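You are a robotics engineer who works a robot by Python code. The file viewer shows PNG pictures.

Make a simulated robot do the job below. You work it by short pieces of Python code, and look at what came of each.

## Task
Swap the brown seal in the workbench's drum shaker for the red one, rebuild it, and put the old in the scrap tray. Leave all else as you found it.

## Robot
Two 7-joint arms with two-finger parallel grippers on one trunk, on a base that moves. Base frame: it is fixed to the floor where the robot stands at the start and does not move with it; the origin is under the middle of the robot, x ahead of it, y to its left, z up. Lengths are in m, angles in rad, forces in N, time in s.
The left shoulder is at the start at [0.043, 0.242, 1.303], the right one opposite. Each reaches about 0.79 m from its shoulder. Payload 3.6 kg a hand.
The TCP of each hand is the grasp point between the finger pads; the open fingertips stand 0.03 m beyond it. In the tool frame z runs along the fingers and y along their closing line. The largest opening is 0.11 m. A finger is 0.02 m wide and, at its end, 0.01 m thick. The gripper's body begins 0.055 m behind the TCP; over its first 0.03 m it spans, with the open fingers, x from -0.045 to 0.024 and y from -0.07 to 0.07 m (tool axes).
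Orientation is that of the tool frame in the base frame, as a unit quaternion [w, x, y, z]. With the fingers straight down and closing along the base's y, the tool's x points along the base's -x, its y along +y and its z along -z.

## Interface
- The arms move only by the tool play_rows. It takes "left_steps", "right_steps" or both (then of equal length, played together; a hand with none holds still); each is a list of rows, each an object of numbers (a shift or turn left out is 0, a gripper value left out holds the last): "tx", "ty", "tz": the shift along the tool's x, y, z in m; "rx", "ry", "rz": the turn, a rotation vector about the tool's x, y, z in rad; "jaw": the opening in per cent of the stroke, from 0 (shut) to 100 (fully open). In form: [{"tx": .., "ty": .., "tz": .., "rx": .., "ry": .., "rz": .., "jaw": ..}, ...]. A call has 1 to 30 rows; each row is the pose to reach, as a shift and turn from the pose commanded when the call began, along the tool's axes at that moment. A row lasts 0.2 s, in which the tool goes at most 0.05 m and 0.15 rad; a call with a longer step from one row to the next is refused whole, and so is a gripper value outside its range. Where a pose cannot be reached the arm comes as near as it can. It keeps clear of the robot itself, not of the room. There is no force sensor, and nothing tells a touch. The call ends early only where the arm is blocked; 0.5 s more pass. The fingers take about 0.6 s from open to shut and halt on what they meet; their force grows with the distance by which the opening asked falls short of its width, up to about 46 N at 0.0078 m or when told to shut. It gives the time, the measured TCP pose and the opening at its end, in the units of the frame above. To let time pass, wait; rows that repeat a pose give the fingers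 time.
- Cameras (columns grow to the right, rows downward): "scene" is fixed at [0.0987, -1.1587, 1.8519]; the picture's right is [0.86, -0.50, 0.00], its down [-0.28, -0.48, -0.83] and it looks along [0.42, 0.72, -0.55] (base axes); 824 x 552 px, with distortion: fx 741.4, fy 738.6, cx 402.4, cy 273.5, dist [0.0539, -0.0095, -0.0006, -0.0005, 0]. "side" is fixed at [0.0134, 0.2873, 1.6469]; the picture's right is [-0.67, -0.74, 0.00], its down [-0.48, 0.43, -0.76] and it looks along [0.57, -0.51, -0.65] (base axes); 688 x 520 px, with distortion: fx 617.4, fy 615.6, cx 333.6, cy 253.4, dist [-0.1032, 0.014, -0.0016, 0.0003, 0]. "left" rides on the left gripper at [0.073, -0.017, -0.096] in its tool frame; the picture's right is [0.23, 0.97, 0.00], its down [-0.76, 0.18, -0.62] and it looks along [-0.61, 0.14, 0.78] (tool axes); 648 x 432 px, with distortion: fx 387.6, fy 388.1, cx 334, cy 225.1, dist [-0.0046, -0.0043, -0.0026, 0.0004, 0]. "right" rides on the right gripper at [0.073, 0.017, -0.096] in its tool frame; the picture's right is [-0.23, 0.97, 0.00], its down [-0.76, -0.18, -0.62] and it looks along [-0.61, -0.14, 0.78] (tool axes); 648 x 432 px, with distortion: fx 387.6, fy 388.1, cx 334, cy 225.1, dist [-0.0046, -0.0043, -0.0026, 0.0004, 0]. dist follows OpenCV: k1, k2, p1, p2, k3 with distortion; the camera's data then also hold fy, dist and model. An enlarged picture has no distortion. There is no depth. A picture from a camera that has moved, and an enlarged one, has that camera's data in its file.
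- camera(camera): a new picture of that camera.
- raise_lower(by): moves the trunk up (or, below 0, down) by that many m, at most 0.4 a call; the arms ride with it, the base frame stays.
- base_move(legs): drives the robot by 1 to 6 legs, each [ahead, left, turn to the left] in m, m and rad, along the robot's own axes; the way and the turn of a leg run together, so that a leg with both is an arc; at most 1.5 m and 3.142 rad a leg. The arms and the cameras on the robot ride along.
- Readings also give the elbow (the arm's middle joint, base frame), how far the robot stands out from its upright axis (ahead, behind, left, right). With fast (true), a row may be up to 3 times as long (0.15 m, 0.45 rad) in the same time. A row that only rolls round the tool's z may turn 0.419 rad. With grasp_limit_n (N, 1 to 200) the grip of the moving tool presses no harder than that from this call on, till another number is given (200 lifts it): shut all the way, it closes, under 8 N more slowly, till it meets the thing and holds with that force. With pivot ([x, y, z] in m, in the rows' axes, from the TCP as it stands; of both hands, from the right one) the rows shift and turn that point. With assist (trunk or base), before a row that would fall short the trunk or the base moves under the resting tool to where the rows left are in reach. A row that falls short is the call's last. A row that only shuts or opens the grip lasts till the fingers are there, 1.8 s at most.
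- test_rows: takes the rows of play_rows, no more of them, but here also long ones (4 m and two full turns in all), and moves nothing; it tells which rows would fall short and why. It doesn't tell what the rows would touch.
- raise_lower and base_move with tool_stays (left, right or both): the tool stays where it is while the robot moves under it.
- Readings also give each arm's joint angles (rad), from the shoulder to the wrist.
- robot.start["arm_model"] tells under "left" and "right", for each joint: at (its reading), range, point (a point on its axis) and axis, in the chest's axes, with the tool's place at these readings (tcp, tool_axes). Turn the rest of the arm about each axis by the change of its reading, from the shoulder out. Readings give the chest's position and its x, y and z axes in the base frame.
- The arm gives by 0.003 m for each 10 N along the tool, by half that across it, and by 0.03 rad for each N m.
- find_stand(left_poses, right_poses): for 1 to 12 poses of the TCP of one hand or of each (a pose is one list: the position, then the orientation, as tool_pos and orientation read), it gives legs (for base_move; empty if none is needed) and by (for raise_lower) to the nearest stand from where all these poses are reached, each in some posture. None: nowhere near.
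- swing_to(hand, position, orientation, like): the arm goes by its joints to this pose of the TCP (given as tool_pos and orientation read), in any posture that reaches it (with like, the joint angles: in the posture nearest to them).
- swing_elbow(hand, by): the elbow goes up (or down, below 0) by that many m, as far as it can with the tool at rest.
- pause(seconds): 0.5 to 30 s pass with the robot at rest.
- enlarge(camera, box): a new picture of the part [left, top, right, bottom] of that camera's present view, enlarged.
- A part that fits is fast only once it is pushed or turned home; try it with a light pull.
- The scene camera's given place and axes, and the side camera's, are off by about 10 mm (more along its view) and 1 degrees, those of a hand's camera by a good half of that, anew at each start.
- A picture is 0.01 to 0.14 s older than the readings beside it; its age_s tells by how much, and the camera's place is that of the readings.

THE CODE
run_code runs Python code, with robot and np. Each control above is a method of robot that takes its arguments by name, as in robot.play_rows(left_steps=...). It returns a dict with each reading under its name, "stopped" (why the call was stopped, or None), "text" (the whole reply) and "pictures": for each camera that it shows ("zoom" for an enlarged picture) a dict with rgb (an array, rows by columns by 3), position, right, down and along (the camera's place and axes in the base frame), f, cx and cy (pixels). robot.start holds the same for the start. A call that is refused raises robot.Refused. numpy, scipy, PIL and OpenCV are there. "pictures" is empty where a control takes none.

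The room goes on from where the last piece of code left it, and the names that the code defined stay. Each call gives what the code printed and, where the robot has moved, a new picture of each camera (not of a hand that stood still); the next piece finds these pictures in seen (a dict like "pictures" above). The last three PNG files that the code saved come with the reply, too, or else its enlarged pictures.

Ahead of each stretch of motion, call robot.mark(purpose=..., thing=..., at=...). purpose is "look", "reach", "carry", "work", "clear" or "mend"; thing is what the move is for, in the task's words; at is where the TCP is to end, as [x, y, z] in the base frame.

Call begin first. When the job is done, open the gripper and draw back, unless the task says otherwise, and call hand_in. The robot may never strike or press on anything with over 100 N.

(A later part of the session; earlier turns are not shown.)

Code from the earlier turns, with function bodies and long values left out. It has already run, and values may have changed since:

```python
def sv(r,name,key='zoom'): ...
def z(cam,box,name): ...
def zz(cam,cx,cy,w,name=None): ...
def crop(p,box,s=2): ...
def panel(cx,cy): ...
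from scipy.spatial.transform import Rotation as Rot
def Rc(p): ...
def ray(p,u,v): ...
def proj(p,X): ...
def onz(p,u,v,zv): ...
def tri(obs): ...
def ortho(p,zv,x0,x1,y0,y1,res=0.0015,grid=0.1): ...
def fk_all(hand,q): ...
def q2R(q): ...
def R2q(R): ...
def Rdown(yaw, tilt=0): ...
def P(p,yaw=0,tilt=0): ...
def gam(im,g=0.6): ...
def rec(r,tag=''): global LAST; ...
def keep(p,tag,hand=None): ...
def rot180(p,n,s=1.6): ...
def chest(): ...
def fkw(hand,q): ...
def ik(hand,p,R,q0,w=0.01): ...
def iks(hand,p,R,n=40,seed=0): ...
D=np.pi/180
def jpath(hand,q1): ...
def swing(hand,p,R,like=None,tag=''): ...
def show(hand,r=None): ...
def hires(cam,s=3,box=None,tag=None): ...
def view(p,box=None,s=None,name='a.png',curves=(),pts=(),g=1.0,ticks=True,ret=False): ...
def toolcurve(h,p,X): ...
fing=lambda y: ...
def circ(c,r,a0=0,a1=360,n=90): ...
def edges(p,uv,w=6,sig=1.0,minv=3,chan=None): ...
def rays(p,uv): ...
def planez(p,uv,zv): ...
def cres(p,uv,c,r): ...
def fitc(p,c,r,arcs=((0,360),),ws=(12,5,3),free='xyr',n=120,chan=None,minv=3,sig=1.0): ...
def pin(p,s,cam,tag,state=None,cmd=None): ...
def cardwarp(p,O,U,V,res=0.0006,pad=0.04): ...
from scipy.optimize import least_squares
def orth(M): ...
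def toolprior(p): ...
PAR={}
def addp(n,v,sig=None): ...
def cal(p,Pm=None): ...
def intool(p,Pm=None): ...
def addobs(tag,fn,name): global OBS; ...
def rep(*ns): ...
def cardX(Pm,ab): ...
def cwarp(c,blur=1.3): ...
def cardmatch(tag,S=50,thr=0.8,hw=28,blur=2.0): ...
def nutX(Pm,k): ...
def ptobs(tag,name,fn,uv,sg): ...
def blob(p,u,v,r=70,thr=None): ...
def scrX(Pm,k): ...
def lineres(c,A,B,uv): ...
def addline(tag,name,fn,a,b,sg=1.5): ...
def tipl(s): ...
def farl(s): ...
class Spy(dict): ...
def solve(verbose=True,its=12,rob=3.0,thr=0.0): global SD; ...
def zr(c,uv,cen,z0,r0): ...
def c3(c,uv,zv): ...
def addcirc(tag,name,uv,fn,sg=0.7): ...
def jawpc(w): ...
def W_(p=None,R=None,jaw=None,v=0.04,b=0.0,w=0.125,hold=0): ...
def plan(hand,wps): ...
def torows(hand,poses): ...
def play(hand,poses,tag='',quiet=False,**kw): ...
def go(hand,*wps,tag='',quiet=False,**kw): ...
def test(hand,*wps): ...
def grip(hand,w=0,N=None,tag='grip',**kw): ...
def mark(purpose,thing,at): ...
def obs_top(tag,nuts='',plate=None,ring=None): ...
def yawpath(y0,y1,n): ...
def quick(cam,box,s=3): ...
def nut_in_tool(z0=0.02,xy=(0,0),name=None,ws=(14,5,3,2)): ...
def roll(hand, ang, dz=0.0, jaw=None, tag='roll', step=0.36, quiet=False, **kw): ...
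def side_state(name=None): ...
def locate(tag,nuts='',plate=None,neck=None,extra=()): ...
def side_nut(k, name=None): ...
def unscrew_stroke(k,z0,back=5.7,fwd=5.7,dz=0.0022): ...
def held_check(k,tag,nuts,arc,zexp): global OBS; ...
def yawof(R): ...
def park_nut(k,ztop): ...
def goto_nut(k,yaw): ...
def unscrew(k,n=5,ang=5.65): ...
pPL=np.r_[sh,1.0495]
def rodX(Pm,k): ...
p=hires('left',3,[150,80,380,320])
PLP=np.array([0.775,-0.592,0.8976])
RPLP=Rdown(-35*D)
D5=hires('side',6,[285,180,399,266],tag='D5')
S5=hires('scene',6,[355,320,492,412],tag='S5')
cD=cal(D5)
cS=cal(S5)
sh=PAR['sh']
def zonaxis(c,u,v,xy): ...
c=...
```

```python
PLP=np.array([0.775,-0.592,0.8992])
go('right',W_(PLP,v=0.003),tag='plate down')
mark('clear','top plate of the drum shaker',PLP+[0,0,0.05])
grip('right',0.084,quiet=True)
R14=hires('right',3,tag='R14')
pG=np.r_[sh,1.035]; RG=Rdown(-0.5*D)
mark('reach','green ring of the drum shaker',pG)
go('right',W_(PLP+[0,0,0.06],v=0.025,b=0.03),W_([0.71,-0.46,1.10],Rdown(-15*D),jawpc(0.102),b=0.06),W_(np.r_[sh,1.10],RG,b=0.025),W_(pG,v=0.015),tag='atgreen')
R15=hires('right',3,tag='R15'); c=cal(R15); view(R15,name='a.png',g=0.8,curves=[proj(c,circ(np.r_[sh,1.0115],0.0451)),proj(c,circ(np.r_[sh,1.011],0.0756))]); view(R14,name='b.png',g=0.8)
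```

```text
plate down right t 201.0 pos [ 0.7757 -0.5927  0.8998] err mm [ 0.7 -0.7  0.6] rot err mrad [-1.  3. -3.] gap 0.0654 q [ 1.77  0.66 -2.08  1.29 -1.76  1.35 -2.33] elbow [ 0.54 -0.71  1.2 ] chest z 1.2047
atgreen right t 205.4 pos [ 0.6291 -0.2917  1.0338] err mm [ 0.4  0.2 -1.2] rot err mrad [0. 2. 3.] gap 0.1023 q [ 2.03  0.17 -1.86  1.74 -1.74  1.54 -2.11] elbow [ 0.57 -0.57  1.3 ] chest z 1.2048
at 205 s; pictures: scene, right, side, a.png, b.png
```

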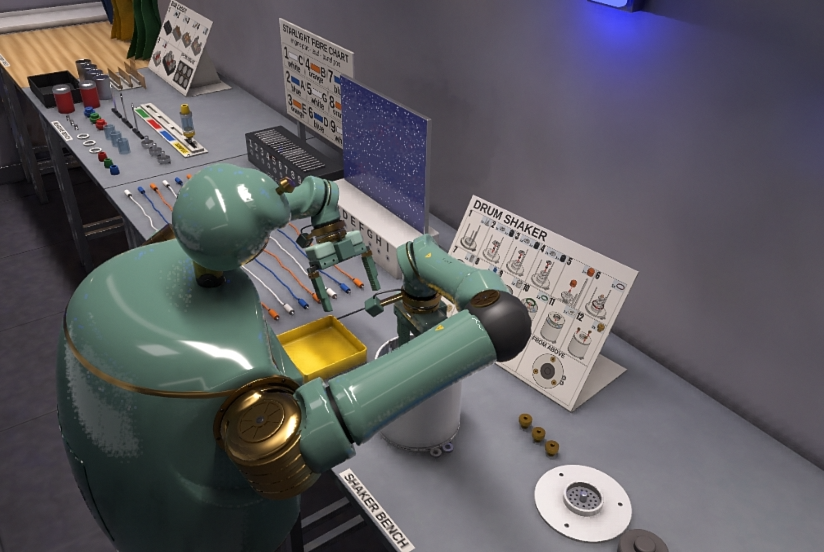

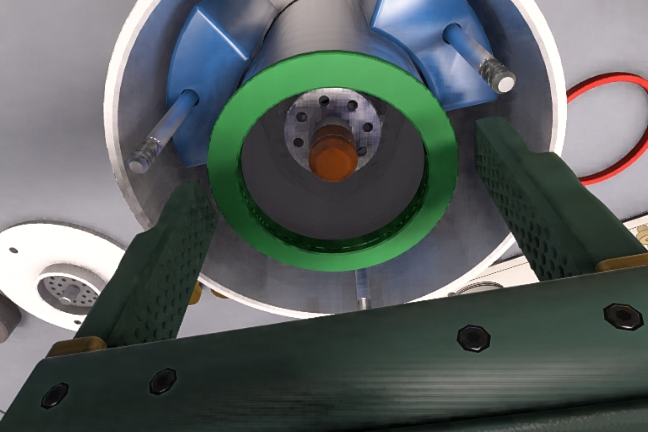

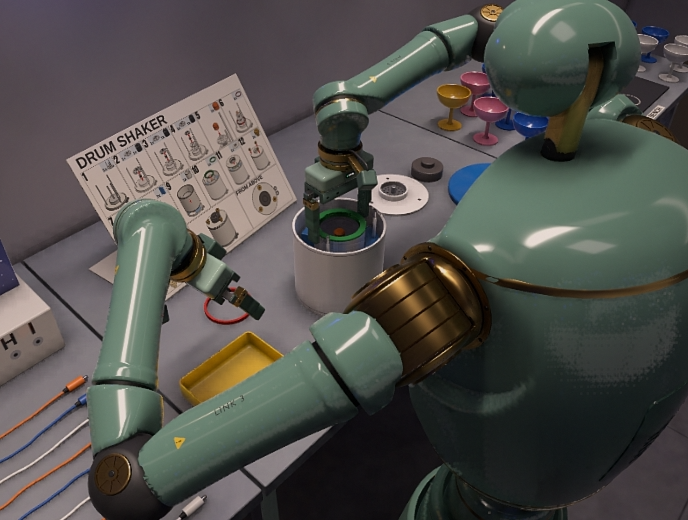

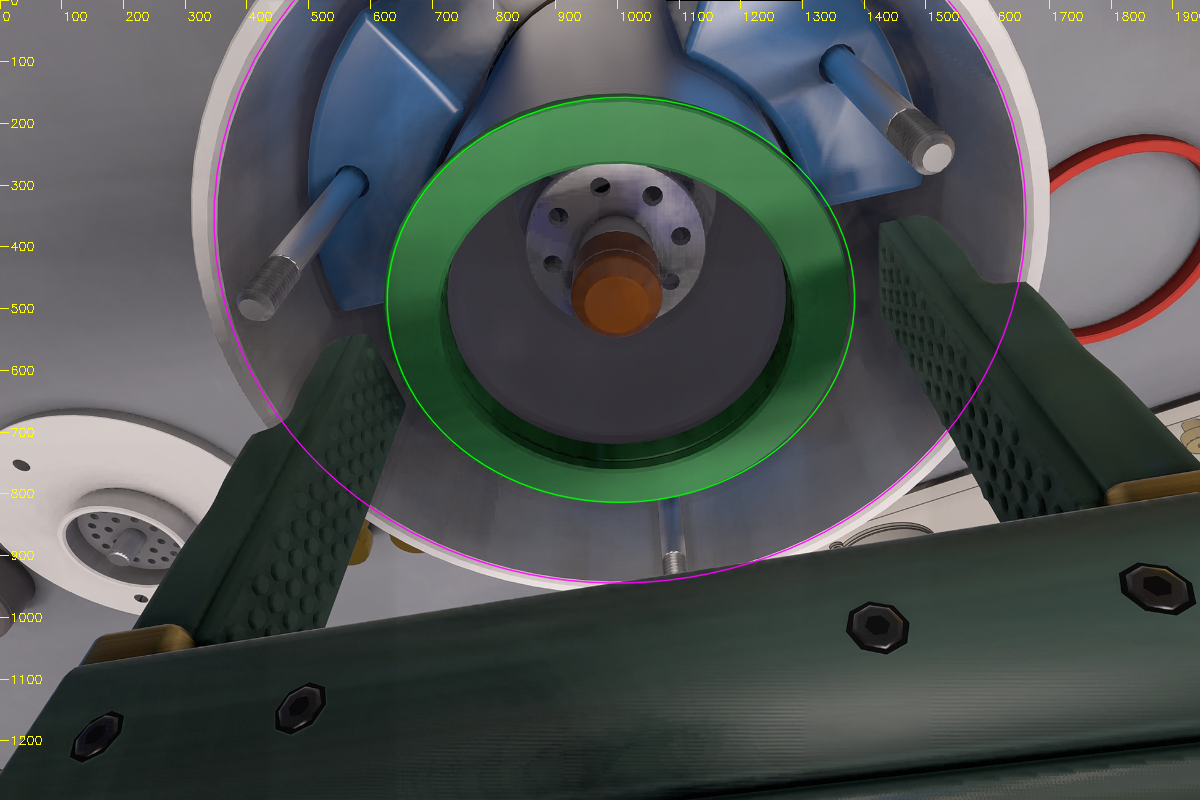

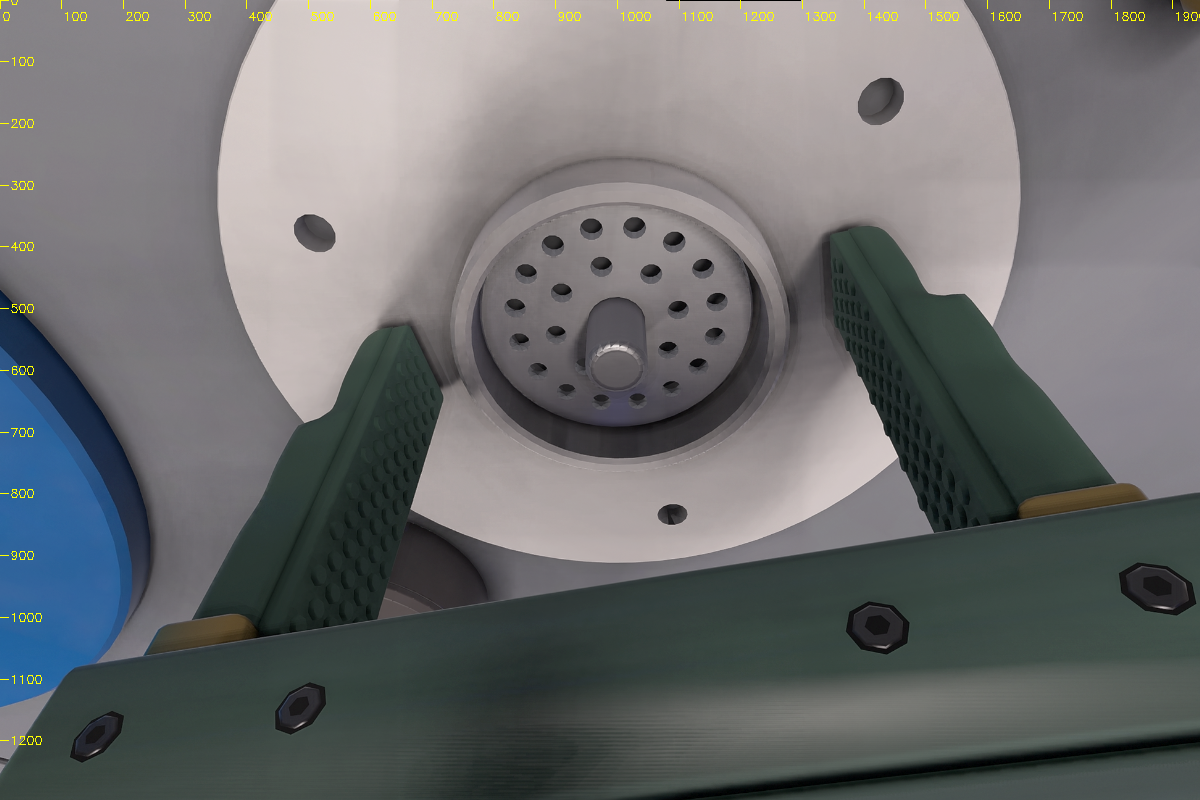

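```python
def circ_tool(p,z,r,xy=(0,0),arcs=((0,360),),free='xyz',ws=(10,4,2),**kw):
    x,uv,st_=fitc(intool(p),np.r_[xy,z],r,arcs=arcs,ws=ws,free=free,**kw); return x,uv,st_
print('green in tool',circ_tool(R15,0.0235,0.0451)[::2])
GP=np.array([0.695,-0.45,0.8945])
mark('carry','green ring of the drum shaker',GP)
grip('right',0,N=20)
R16=hires('right',3,tag='R16'); print('green in tool',circ_tool(R16,0.0235,0.0451)[::2])
go('right',W_(pG+[0,0,0.014],v=0.003),tag='lift')
p=hires('side',6,[285,180,399,266]); view(p,name='a.png',s=1.6,g=0.7)
R17=hires('right',3,tag='R17'); print('green in tool',circ_tool(R17,0.0235,0.0451)[::2]); view(R17,[500,0,1500,900],name='b.png',g=0.7)
```

```text
green in tool (array([ 0.0003, -0.001 ,  0.0229,  0.0451]), (114, 115, 0.39))
grip right t 206.6 pos [ 0.6301 -0.2902  1.0337] err mm [ 1.4  1.7 -1.3] rot err mrad [0. 2. 1.] gap 0.0899 q [ 2.03  0.17 -1.86  1.74 -1.73  1.55 -2.11] elbow [ 0.57 -0.57  1.3 ] chest z 1.2048
green in tool (array([ 0.0001, -0.    ,  0.0222,  0.0451]), (107, 109, 0.38))
lift right t 208.0 pos [ 0.6293 -0.2936  1.0482] err mm [ 0.6 -1.7 -0.8] rot err mrad [0. 2. 1.] gap 0.0899 q [ 2.05  0.18 -1.85  1.73 -1.72  1.57 -2.13] elbow [ 0.57 -0.57  1.3 ] chest z 1.2048
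green in tool (array([0.0001, 0.    , 0.0221, 0.0451]), (108, 109, 0.49))
at 208 s; pictures: scene, right, side, a.png, b.png
```

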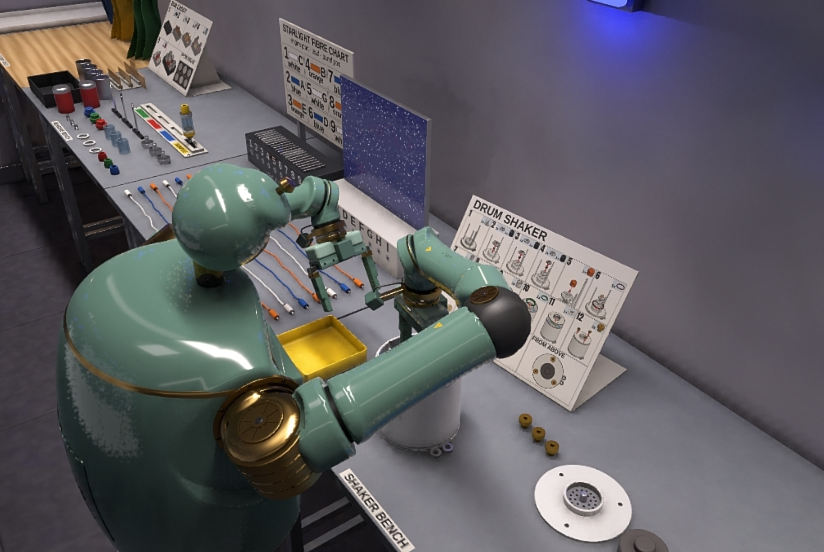

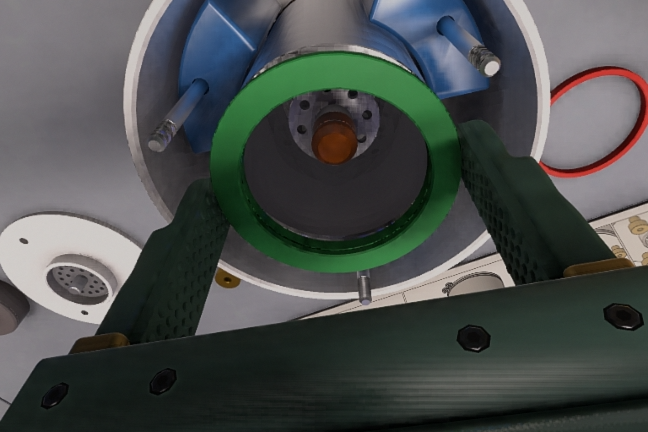

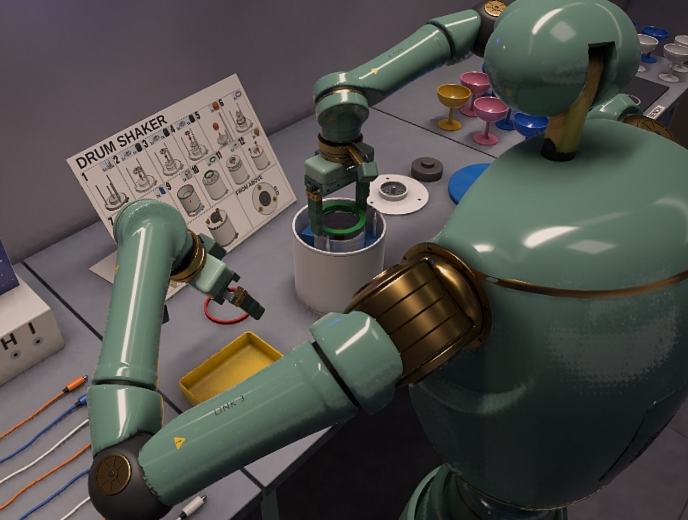

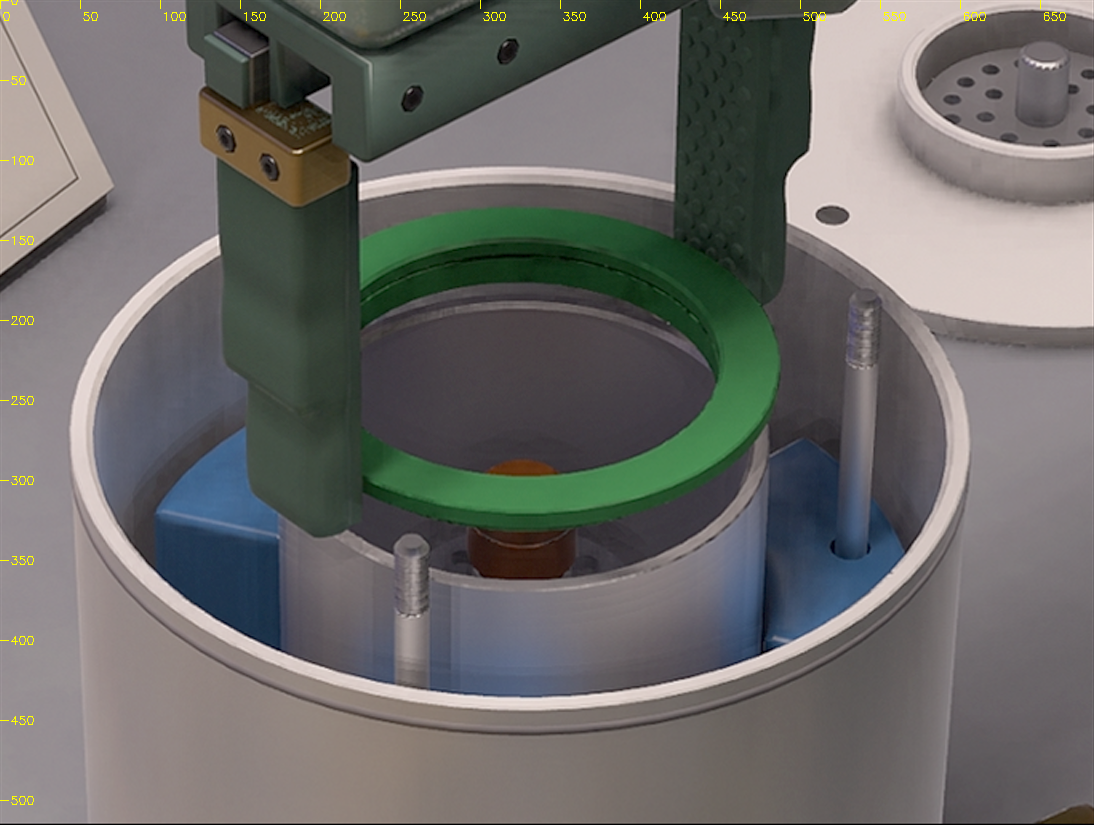

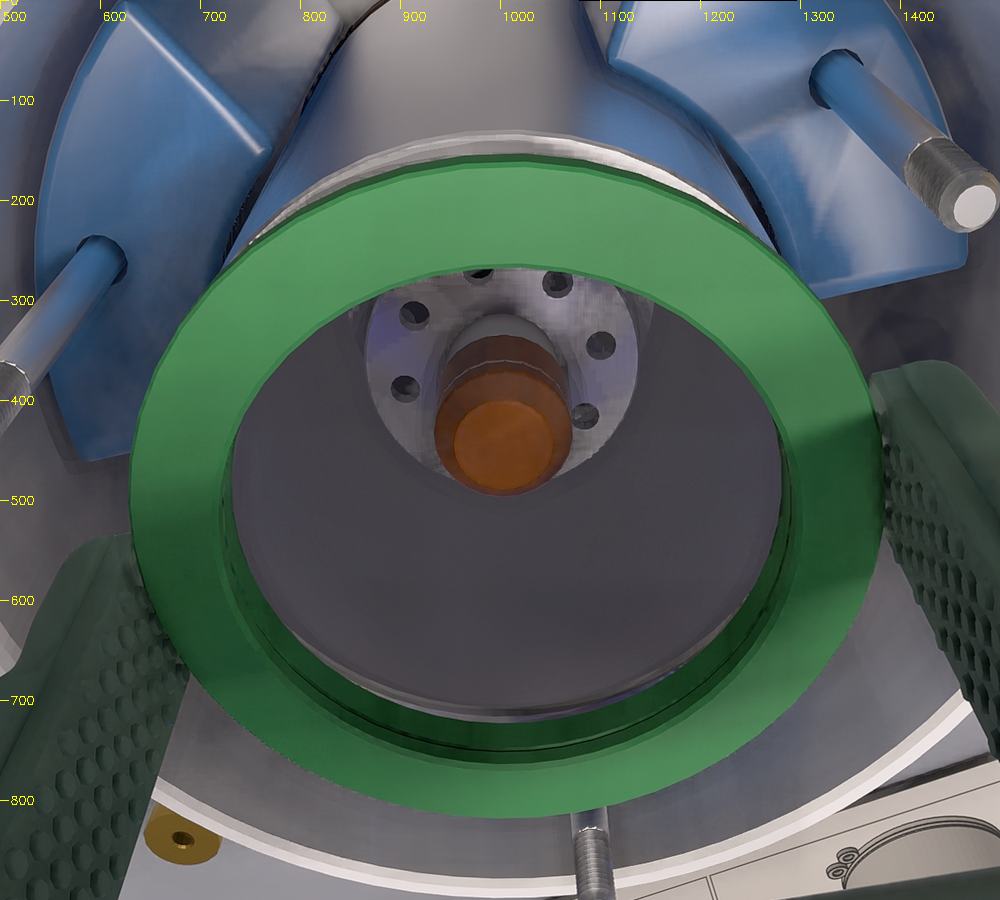

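```python
ct=intool(R17); print('ring bottom in tool',zr(ct,[(1000,709),(850,655),(1200,645)],np.zeros(2),0.032,0.035))
cD=cal(p); print('tube top outer',zr(cD,[(327,369),(478,280)],sh,1.008,0.044),'inner',zr(cD,[(327,362),(327,193),(470,280)],sh,1.008,0.044))
GP=np.array([0.695,-0.45,0.8922])
go('right',W_(np.r_[sh,1.095],v=0.02,b=0.015),W_([0.69,-0.44,1.085],b=0.05),W_(GP+[0,0,0.02],b=0.01,v=0.035),W_(GP,v=0.006),tag='green down')
mark('clear','green ring of the drum shaker',GP+[0,0,0.05])
grip('right',0.104,quiet=True)
R18=hires('right',3,tag='R18'); print('green in tool',circ_tool(R18,0.0222,0.0451)[::2])
az=-60.5*D; er=np.array([np.cos(az),np.sin(az)])
pDR=np.r_[sh+0.0772*er,1.004]; RDR=Rdown(az-90*D)
mark('reach','outer drum of the drum shaker',pDR)
go('right',W_(GP+[0,0,0.03],v=0.02,b=0.01),W_([0.70,-0.45,1.07],Rdown(-45*D),jawpc(0.06),b=0.04,w=0.14),W_(np.r_[pDR[:2],1.085],RDR,jawpc(0.022),b=0.015,w=0.14),W_(pDR,v=0.018),tag='atdrum')
R19=hires('right',3,tag='R19'); view(R19,name='a.png',g=0.8)
```

```text
ring bottom in tool (array([0.0368, 0.0364]), np.float64(9.2))
tube top outer (array([1.0071, 0.0431]), np.float64(0.0)) inner (array([1.0069, 0.0403]), np.float64(1.7))
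green down right t 211.4 pos [ 0.696  -0.4499  0.8919] err mm [ 1.   0.1 -0.3] rot err mrad [0. 2. 1.] gap 0.0899 q [ 1.78  0.51 -2.06  1.68 -1.92  1.31 -2.36] elbow [ 0.56 -0.67  1.21] chest z 1.2048
green in tool (array([-0.0002,  0.0004,  0.0221,  0.0451]), (111, 113, 0.39))
atdrum right t 218.4 pos [ 0.666  -0.3573  1.0057] err mm [-0.7  1.7  1.7] rot err mrad [-4. -1.  3.] gap 0.0217 q [ 1.88  0.36 -1.82  1.74 -1.93  1.64  0.34] elbow [ 0.57 -0.63  1.25] chest z 1.2052
at 218 s; pictures: scene, right, side, a.png
```

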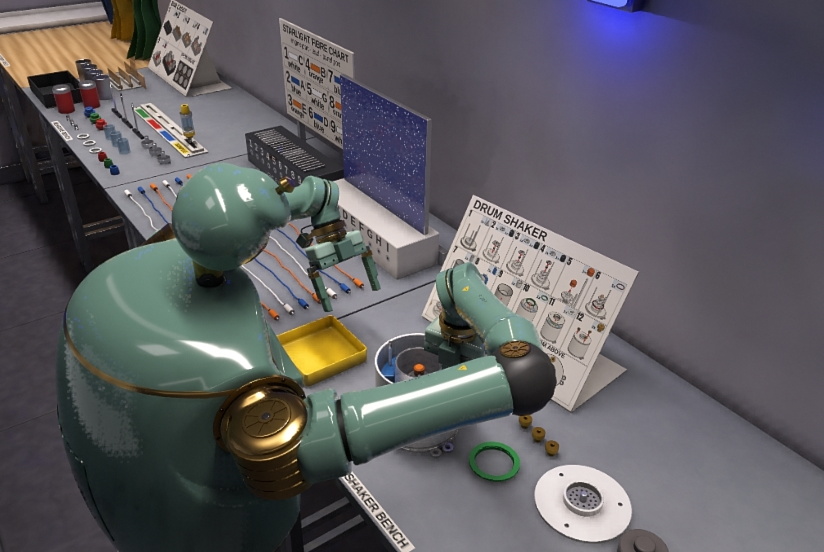

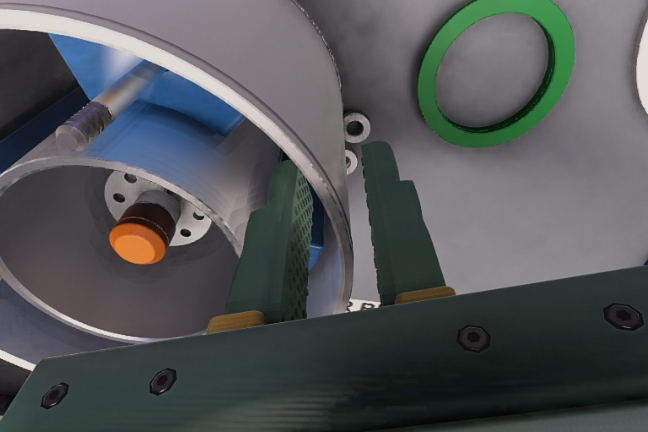

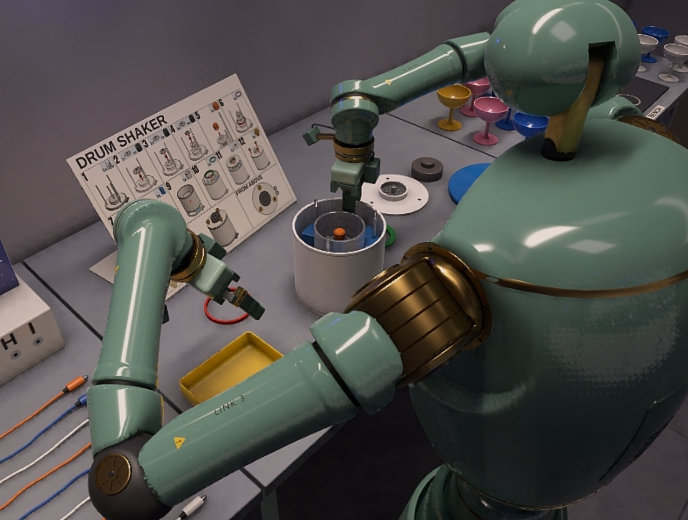

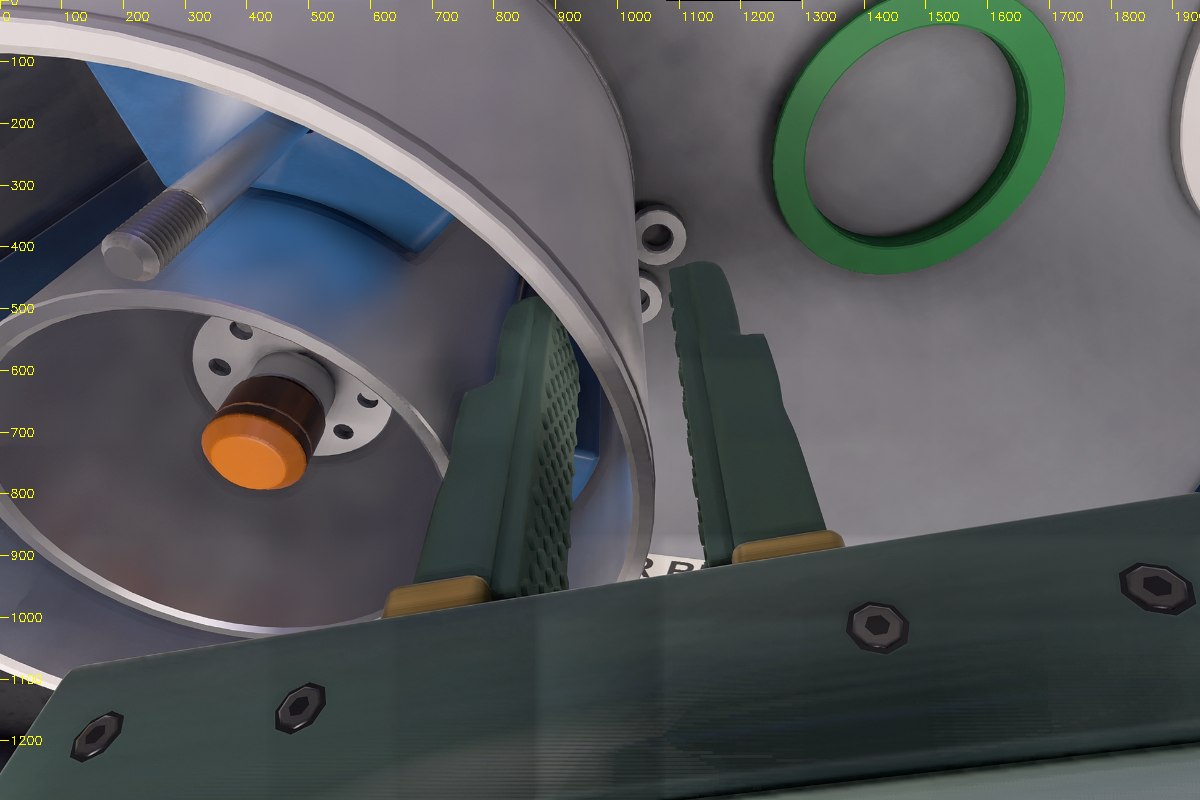

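```python
print('drum rim in tool',circ_tool(R19,-0.007,0.0756,xy=(0,-0.0772),arcs=[(-40,60),(100,115)],ws=(8,4,2))[::2])
def frame(nx,ny): return Rot.from_rotvec([-ny,nx,0]).as_matrix()   # z axis leans by (nx,ny)
def tcam(c,cen,nx,ny):
    F=frame(nx,ny); q=dict(c); q['position']=F.T@(np.array(c['position'])-cen)
    for k in('right','down','along'): q[k]=F.T@np.array(c[k])
    return q
def fit_body(items,cen,n=(0,0),ws=(10,5,3,2),prior=0.05,free=5):
    # items: (camera, dz, r, arcs[,chan]); circles on one axis through cen
    x=np.r_[cen,n]
    for w in ws:
        E=[]
        for it in items:
            c,dz,r,arcs=it[:4]; tc=tcam(c,x[:3],*x[3:]); E.append(np.vstack([edges(tc,proj(tc,circ([0,0,dz],r,a,b,max(8,int((b-a)/3)))),w,chan=it[4] if len(it)>4 else None) for a,b in arcs]))
        f=lambda y:np.concatenate([cres(tcam(it[0],y[:3],*y[3:]),e,np.array([0,0,it[1]]),it[2]) for it,e in zip(items,E) if len(e)]+[(y[3:]-n)/prior])
        s=least_squares(f,x,loss='cauchy',f_scale=0.7,x_scale=1e-3); x=s.x
    return x,E,(int((np.abs(s.fun)<1.2).sum()),len(s.fun),round(float(np.std(s.fun[np.abs(s.fun)<1.2])),2))
def bodycurves(c,x,lst): tc=tcam(c,x[:3],*x[3:]); return [proj(tc,circ([0,0,dz],r)) for dz,r in lst]
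Dd=hires('side',5,[280,150,400,325]); cD=cal(Dd)
x0,E,st_=fit_body([(cD,0,0.0756,[(0,360)]),(cal(R19),0,0.0756,[(-40,30)])],np.r_[sh,1.011]); print('drum at rest',x0,st_)
DRP=np.array([0.60,-0.575])
mark('carry','outer drum of the drum shaker',np.r_[DRP+0.0772*er,0.998])
grip('right',0,N=200)
go('right',W_(pDR+[0,0,0.012],v=0.003),tag='lift')
Dd=hires('side',5,[280,150,400,325]); cD=cal(Dd)
x,E,st_=fit_body([(cD,0,0.0756,[(0,360)])],np.r_[sh,1.021],ws=(20,10,5,3,2)); print('drum',x,st_)
view(Dd,name='a.png',curves=bodycurves(cD,x,[(0,0.0756),(-0.145,0.0797)]),s=1)
Lq=hires('left',3,[140,80,390,320]); view(Lq,name='b.png',s=1.2,g=0.8)
```

```text
drum rim in tool (array([-0.0006, -0.0762, -0.0053,  0.0756]), (21, 21, 0.28))
drum at rest [ 0.6288 -0.2911  1.0104  0.0017  0.0012] (114, 115, 0.25)
grip right t 218.9 pos [ 0.6666 -0.3585  1.0058] err mm [-0.1  0.5  1.8] rot err mrad [-1. -2.  1.] gap 0.0043 q [ 1.88  0.36 -1.82  1.74 -1.93  1.64  0.34] elbow [ 0.57 -0.63  1.25] chest z 1.2052
lift right t 220.2 pos [ 0.6664 -0.3589  1.0167] err mm [-0.3  0.1  0.7] rot err mrad [-3. -3.  3.] gap 0.0043 q [ 1.91  0.37 -1.81  1.75 -1.92  1.66  0.32] elbow [ 0.57 -0.63  1.26] chest z 1.2051
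drum [ 0.6273 -0.29    1.021  -0.0019  0.0082] (113, 113, 0.16)
at 220 s; pictures: scene, right, side, a.png, b.png
```

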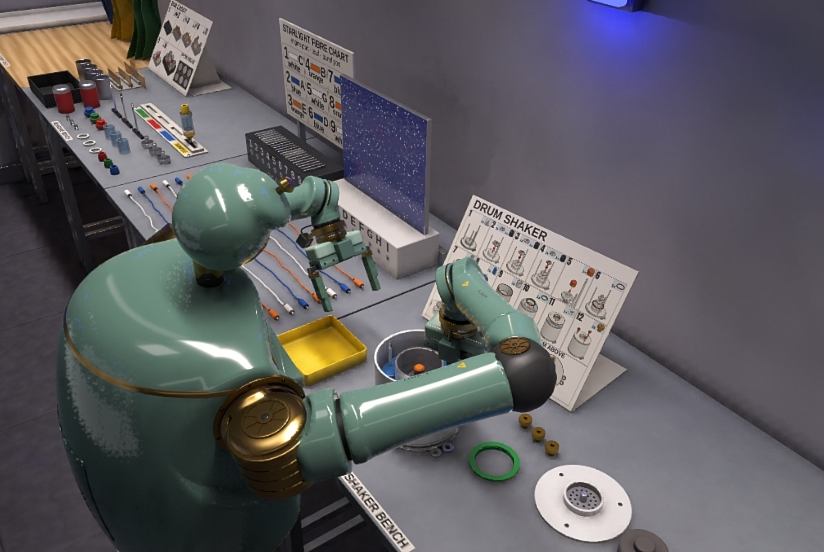

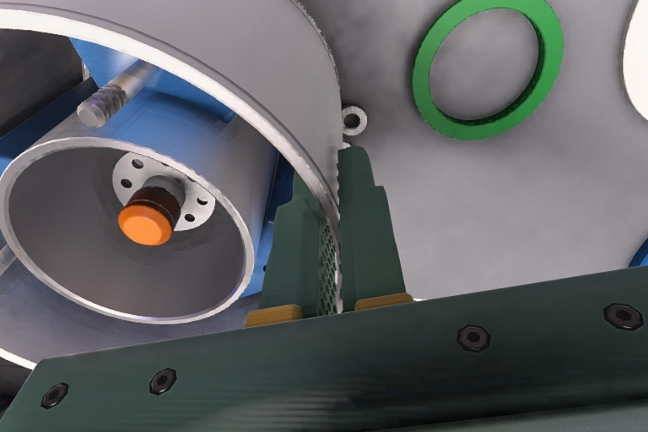

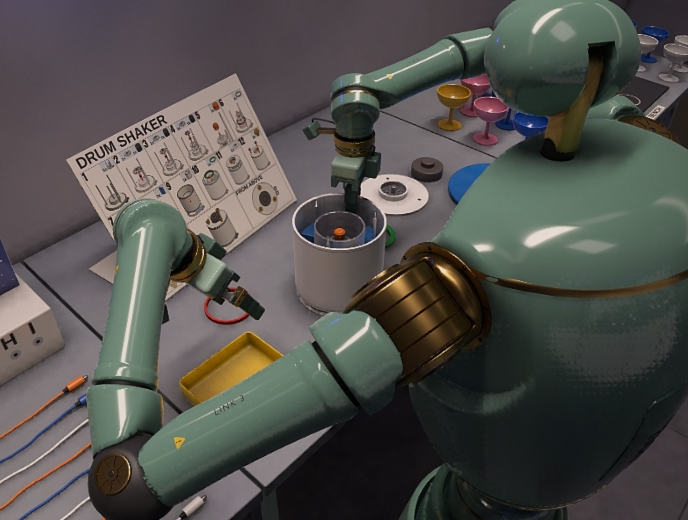

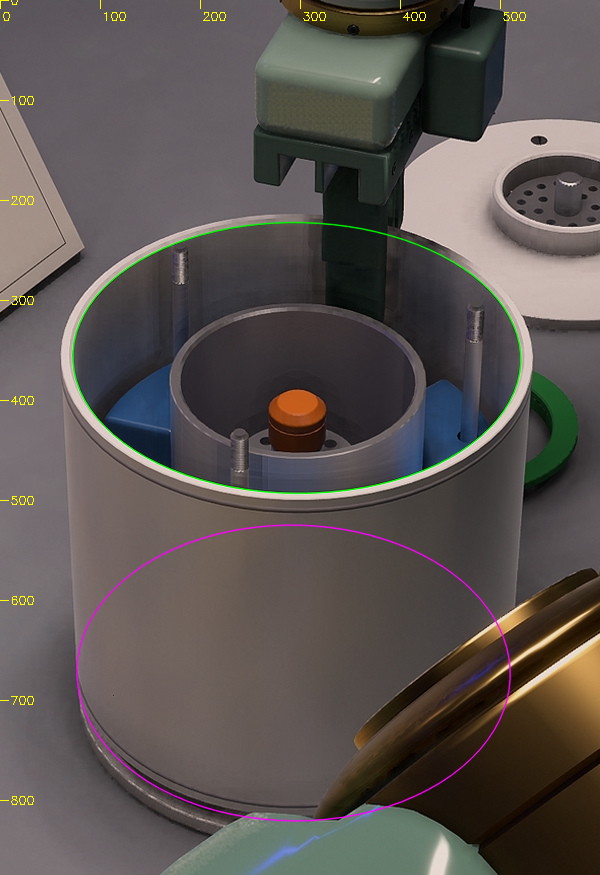

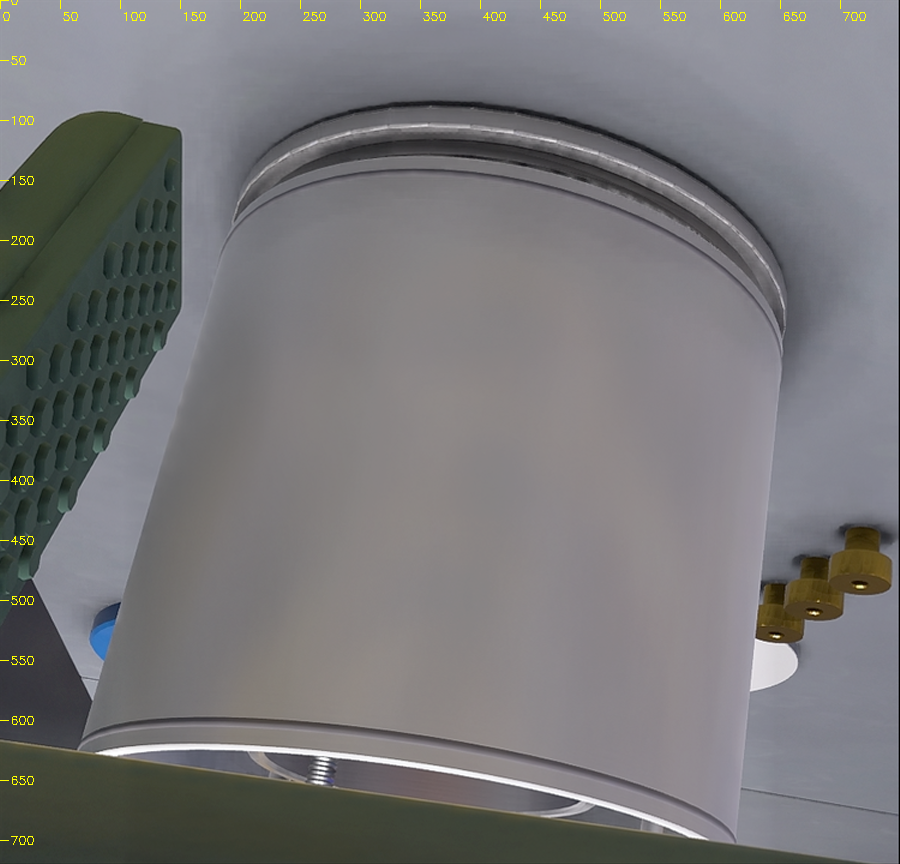

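```python
pDP=np.r_[DRP+0.0772*er,0.9985]
wps=[W_(np.r_[pDR[:2],1.183],v=0.025,b=0.002),W_(np.r_[pDR[:2],1.20],v=0.02,b=0.012),W_([0.648,-0.56,1.195],b=0.035,v=0.03),W_(pDP+[0,0,0.10],b=0.04,v=0.03),W_(pDP+[0,0,0.012],b=0.004,v=0.025),W_(pDP,v=0.005)]
ps=plan('right',wps); print(len(ps)); test('right',*wps)
```

```text
26
every row is in reach
at 220 s; pictures: scene, side
```

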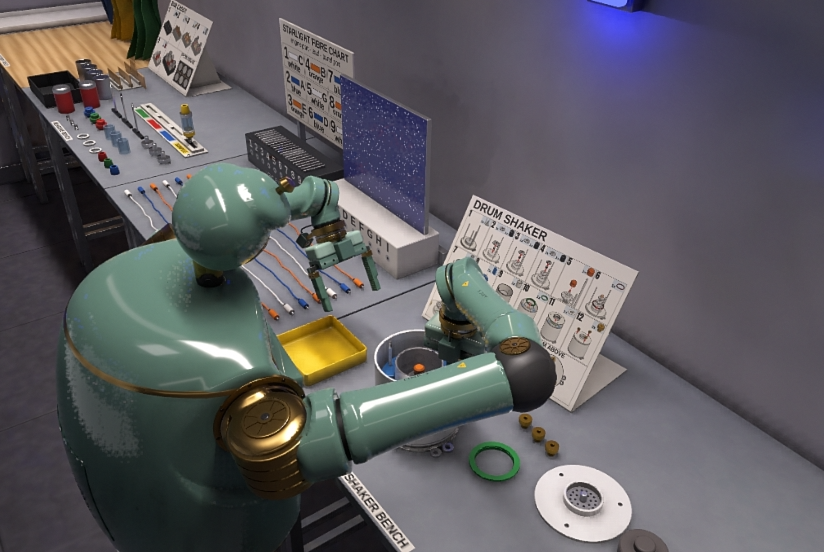

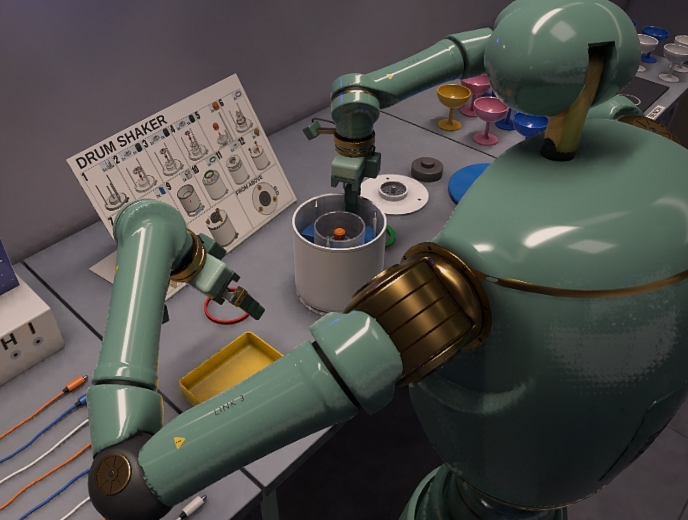

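```python
wps[0]['v']=0.02
go('right',*wps,tag='drum down')
L3=hires('left',3,tag='L3'); view(L3,[400,200,1300,950],name='a.png',g=0.8)
D6=hires('side',5,[280,150,440,325],tag='D6'); view(D6,name='b.png',g=0.8)
R20=hires('right',3,tag='R20'); view(R20,name='c.png',g=0.8)
```

```text
drum down right t 225.9 pos [ 0.6381 -0.642   0.999 ] err mm [0.1 0.2 0.5] rot err mrad [ 1. -2.  1.] gap 0.0043 q [ 2.07  1.18 -2.05  2.   -2.    1.66 -0.24] elbow [ 0.41 -0.82  1.24] chest z 1.2041
at 226 s; pictures: scene, right, side, a.png, b.png, c.png
```

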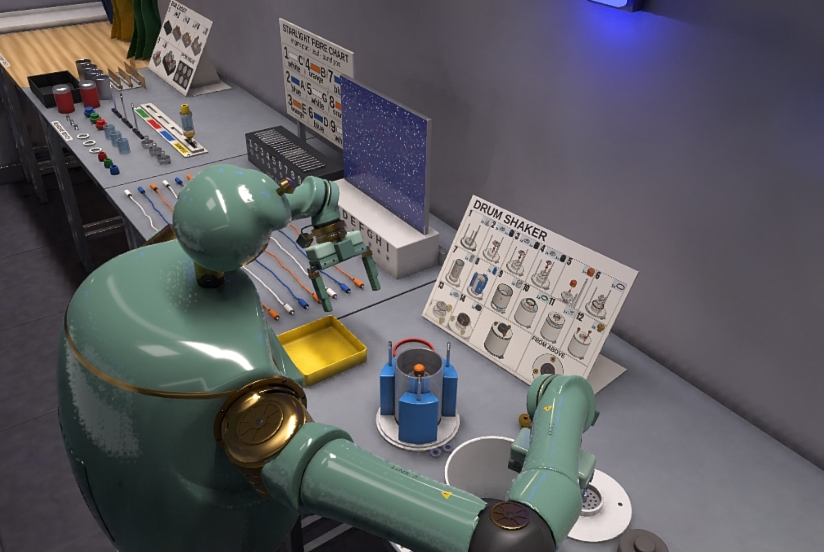

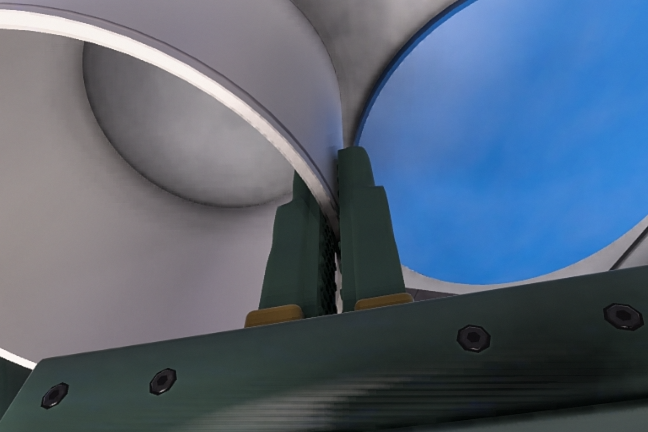

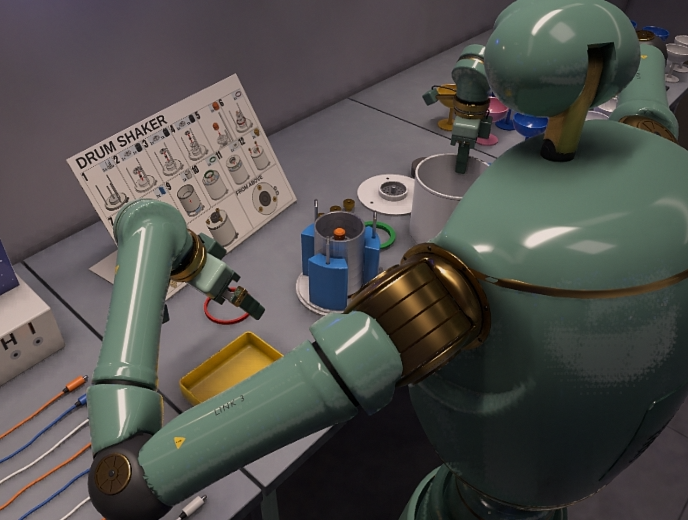

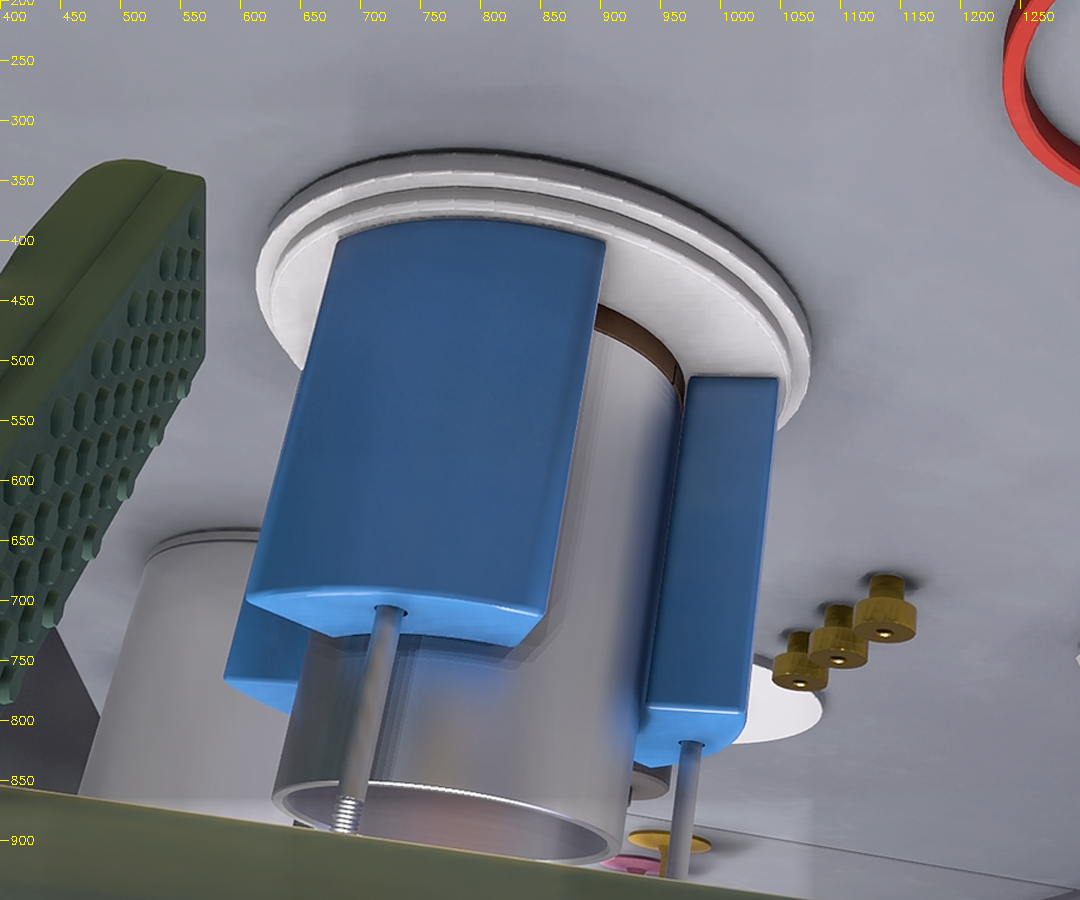

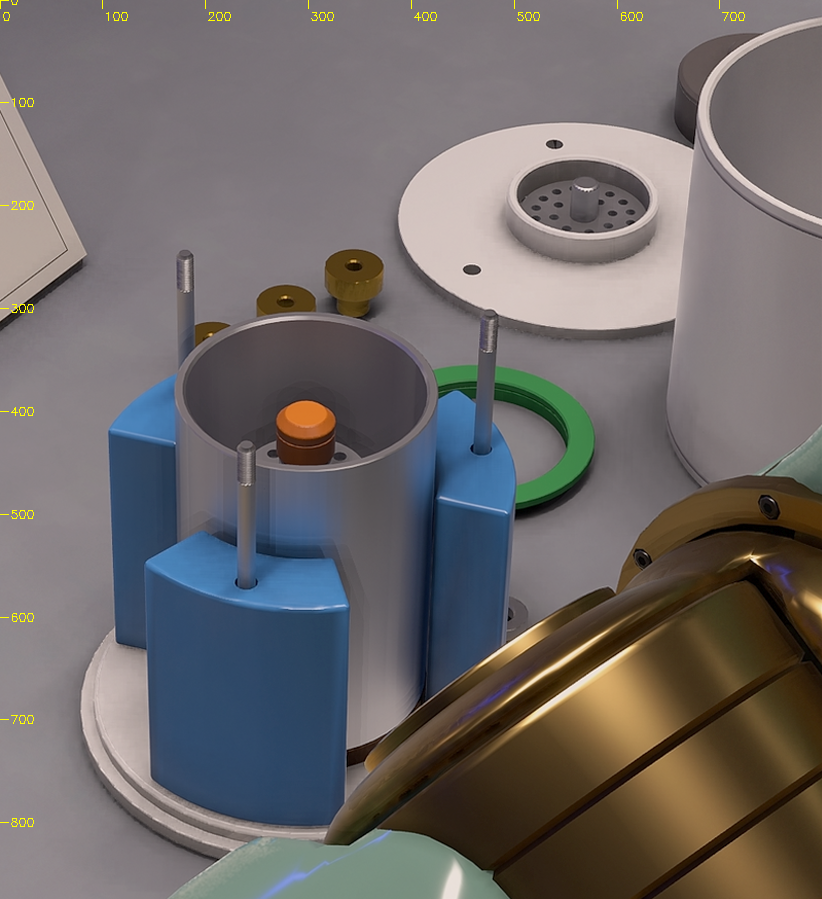

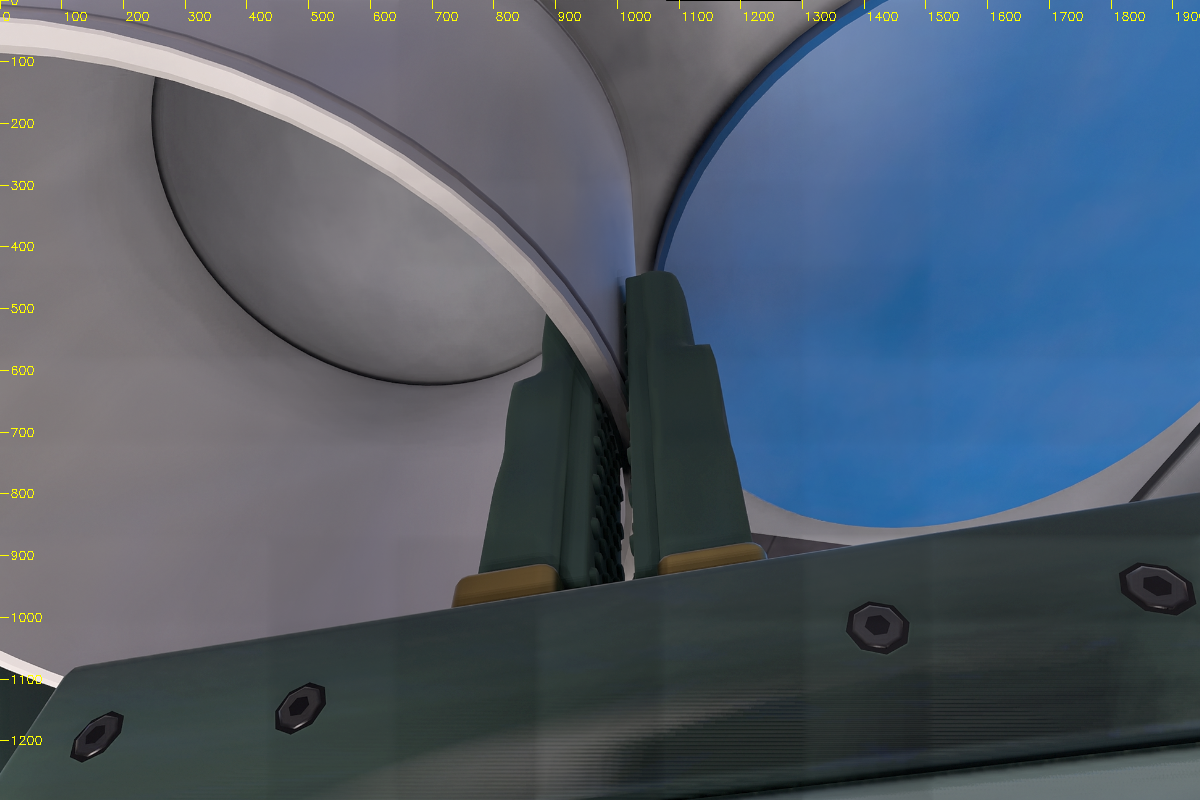

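```python
S6=hires('scene',6,[355,330,492,465],tag='S6'); view(S6,name='a.png',g=0.8)
cardmatch('L3',S=8,thr=0.85); obs_top('L3','',None,[(0,360)]); solve(verbose=False,its=4); rep('n_L3','n_L2')
cL=cal(L3); cD=cal(D6); cS=cal(S6)
print('rods',[((onz(cD,*a,1.03)-rodX(PAR,k))*1000).round(1) for k,a in zip('ABC',((239,433),(179.5,247),(475.5,305)))])
view(L3,[590,300,1100,560],name='b.png',g=0.8,curves=[proj(cL,circ(np.r_[sh,0.860],0.0797)),proj(cL,circ(np.r_[sh,0.866],0.0797)),proj(cL,circ(np.r_[sh,0.871],0.075)),proj(cL,circ(np.r_[sh,0.871],0.0443)),proj(cL,circ(np.r_[sh,0.878],0.0443))])
Ra=np.array([np.cos(119.5*D),np.sin(119.5*D)])
for nm,a,b in (('top outer +y',(141,549),(853,711)),('top outer -x',(338,586),(606,698)),('top inner +y',(199,518),(825,738)),('top inner -x',(323,544),(678,730)),('bot outer +y',(147,756),(905,401))):
    X,e=tri([(cD,*a),(cL,*b)]); d=X[:2]-sh; print(nm,X,e.round(4),np.linalg.norm(d).round(4),np.degrees(np.arctan2(d[1],d[0])).round(1))
```

```text
L3 31; ring [ 0.7256 -0.1119  0.8673  0.0443] (120, 120, 0.19)
n_L3 [-0.6  0.1 -0.1 -0.1  0.2 -0.3] +- [0.3 0.4 0.4 1.1 1.1 1. ]
n_L2 [ 0.2  0.2  0.   0.1 -0.   0.4] +- [0.3 0.4 0.4 1.2 1.1 1.1]
rods [array([-0.2,  0.2, -0. ]), array([-0.8,  0.4, -0. ]), array([-0.3,  0.5, -0. ])]
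top outer +y [ 0.6285 -0.2206  0.972 ] [0.0005 0.0005] 0.0712 90.1
top outer -x [ 0.5687 -0.2559  0.9724] [0.0006 0.0006] 0.0699 149.0
top inner +y [ 0.6271 -0.2454  0.9726] [0.0004 0.0004] 0.0465 91.9
top inner -x [ 0.5891 -0.2677  0.9724] [0.0004 0.0004] 0.0464 148.6
bot outer +y [ 0.6291 -0.2216  0.8736] [0.0001 0.0001] 0.0703 89.7
at 226 s; pictures: a.png, b.png
```

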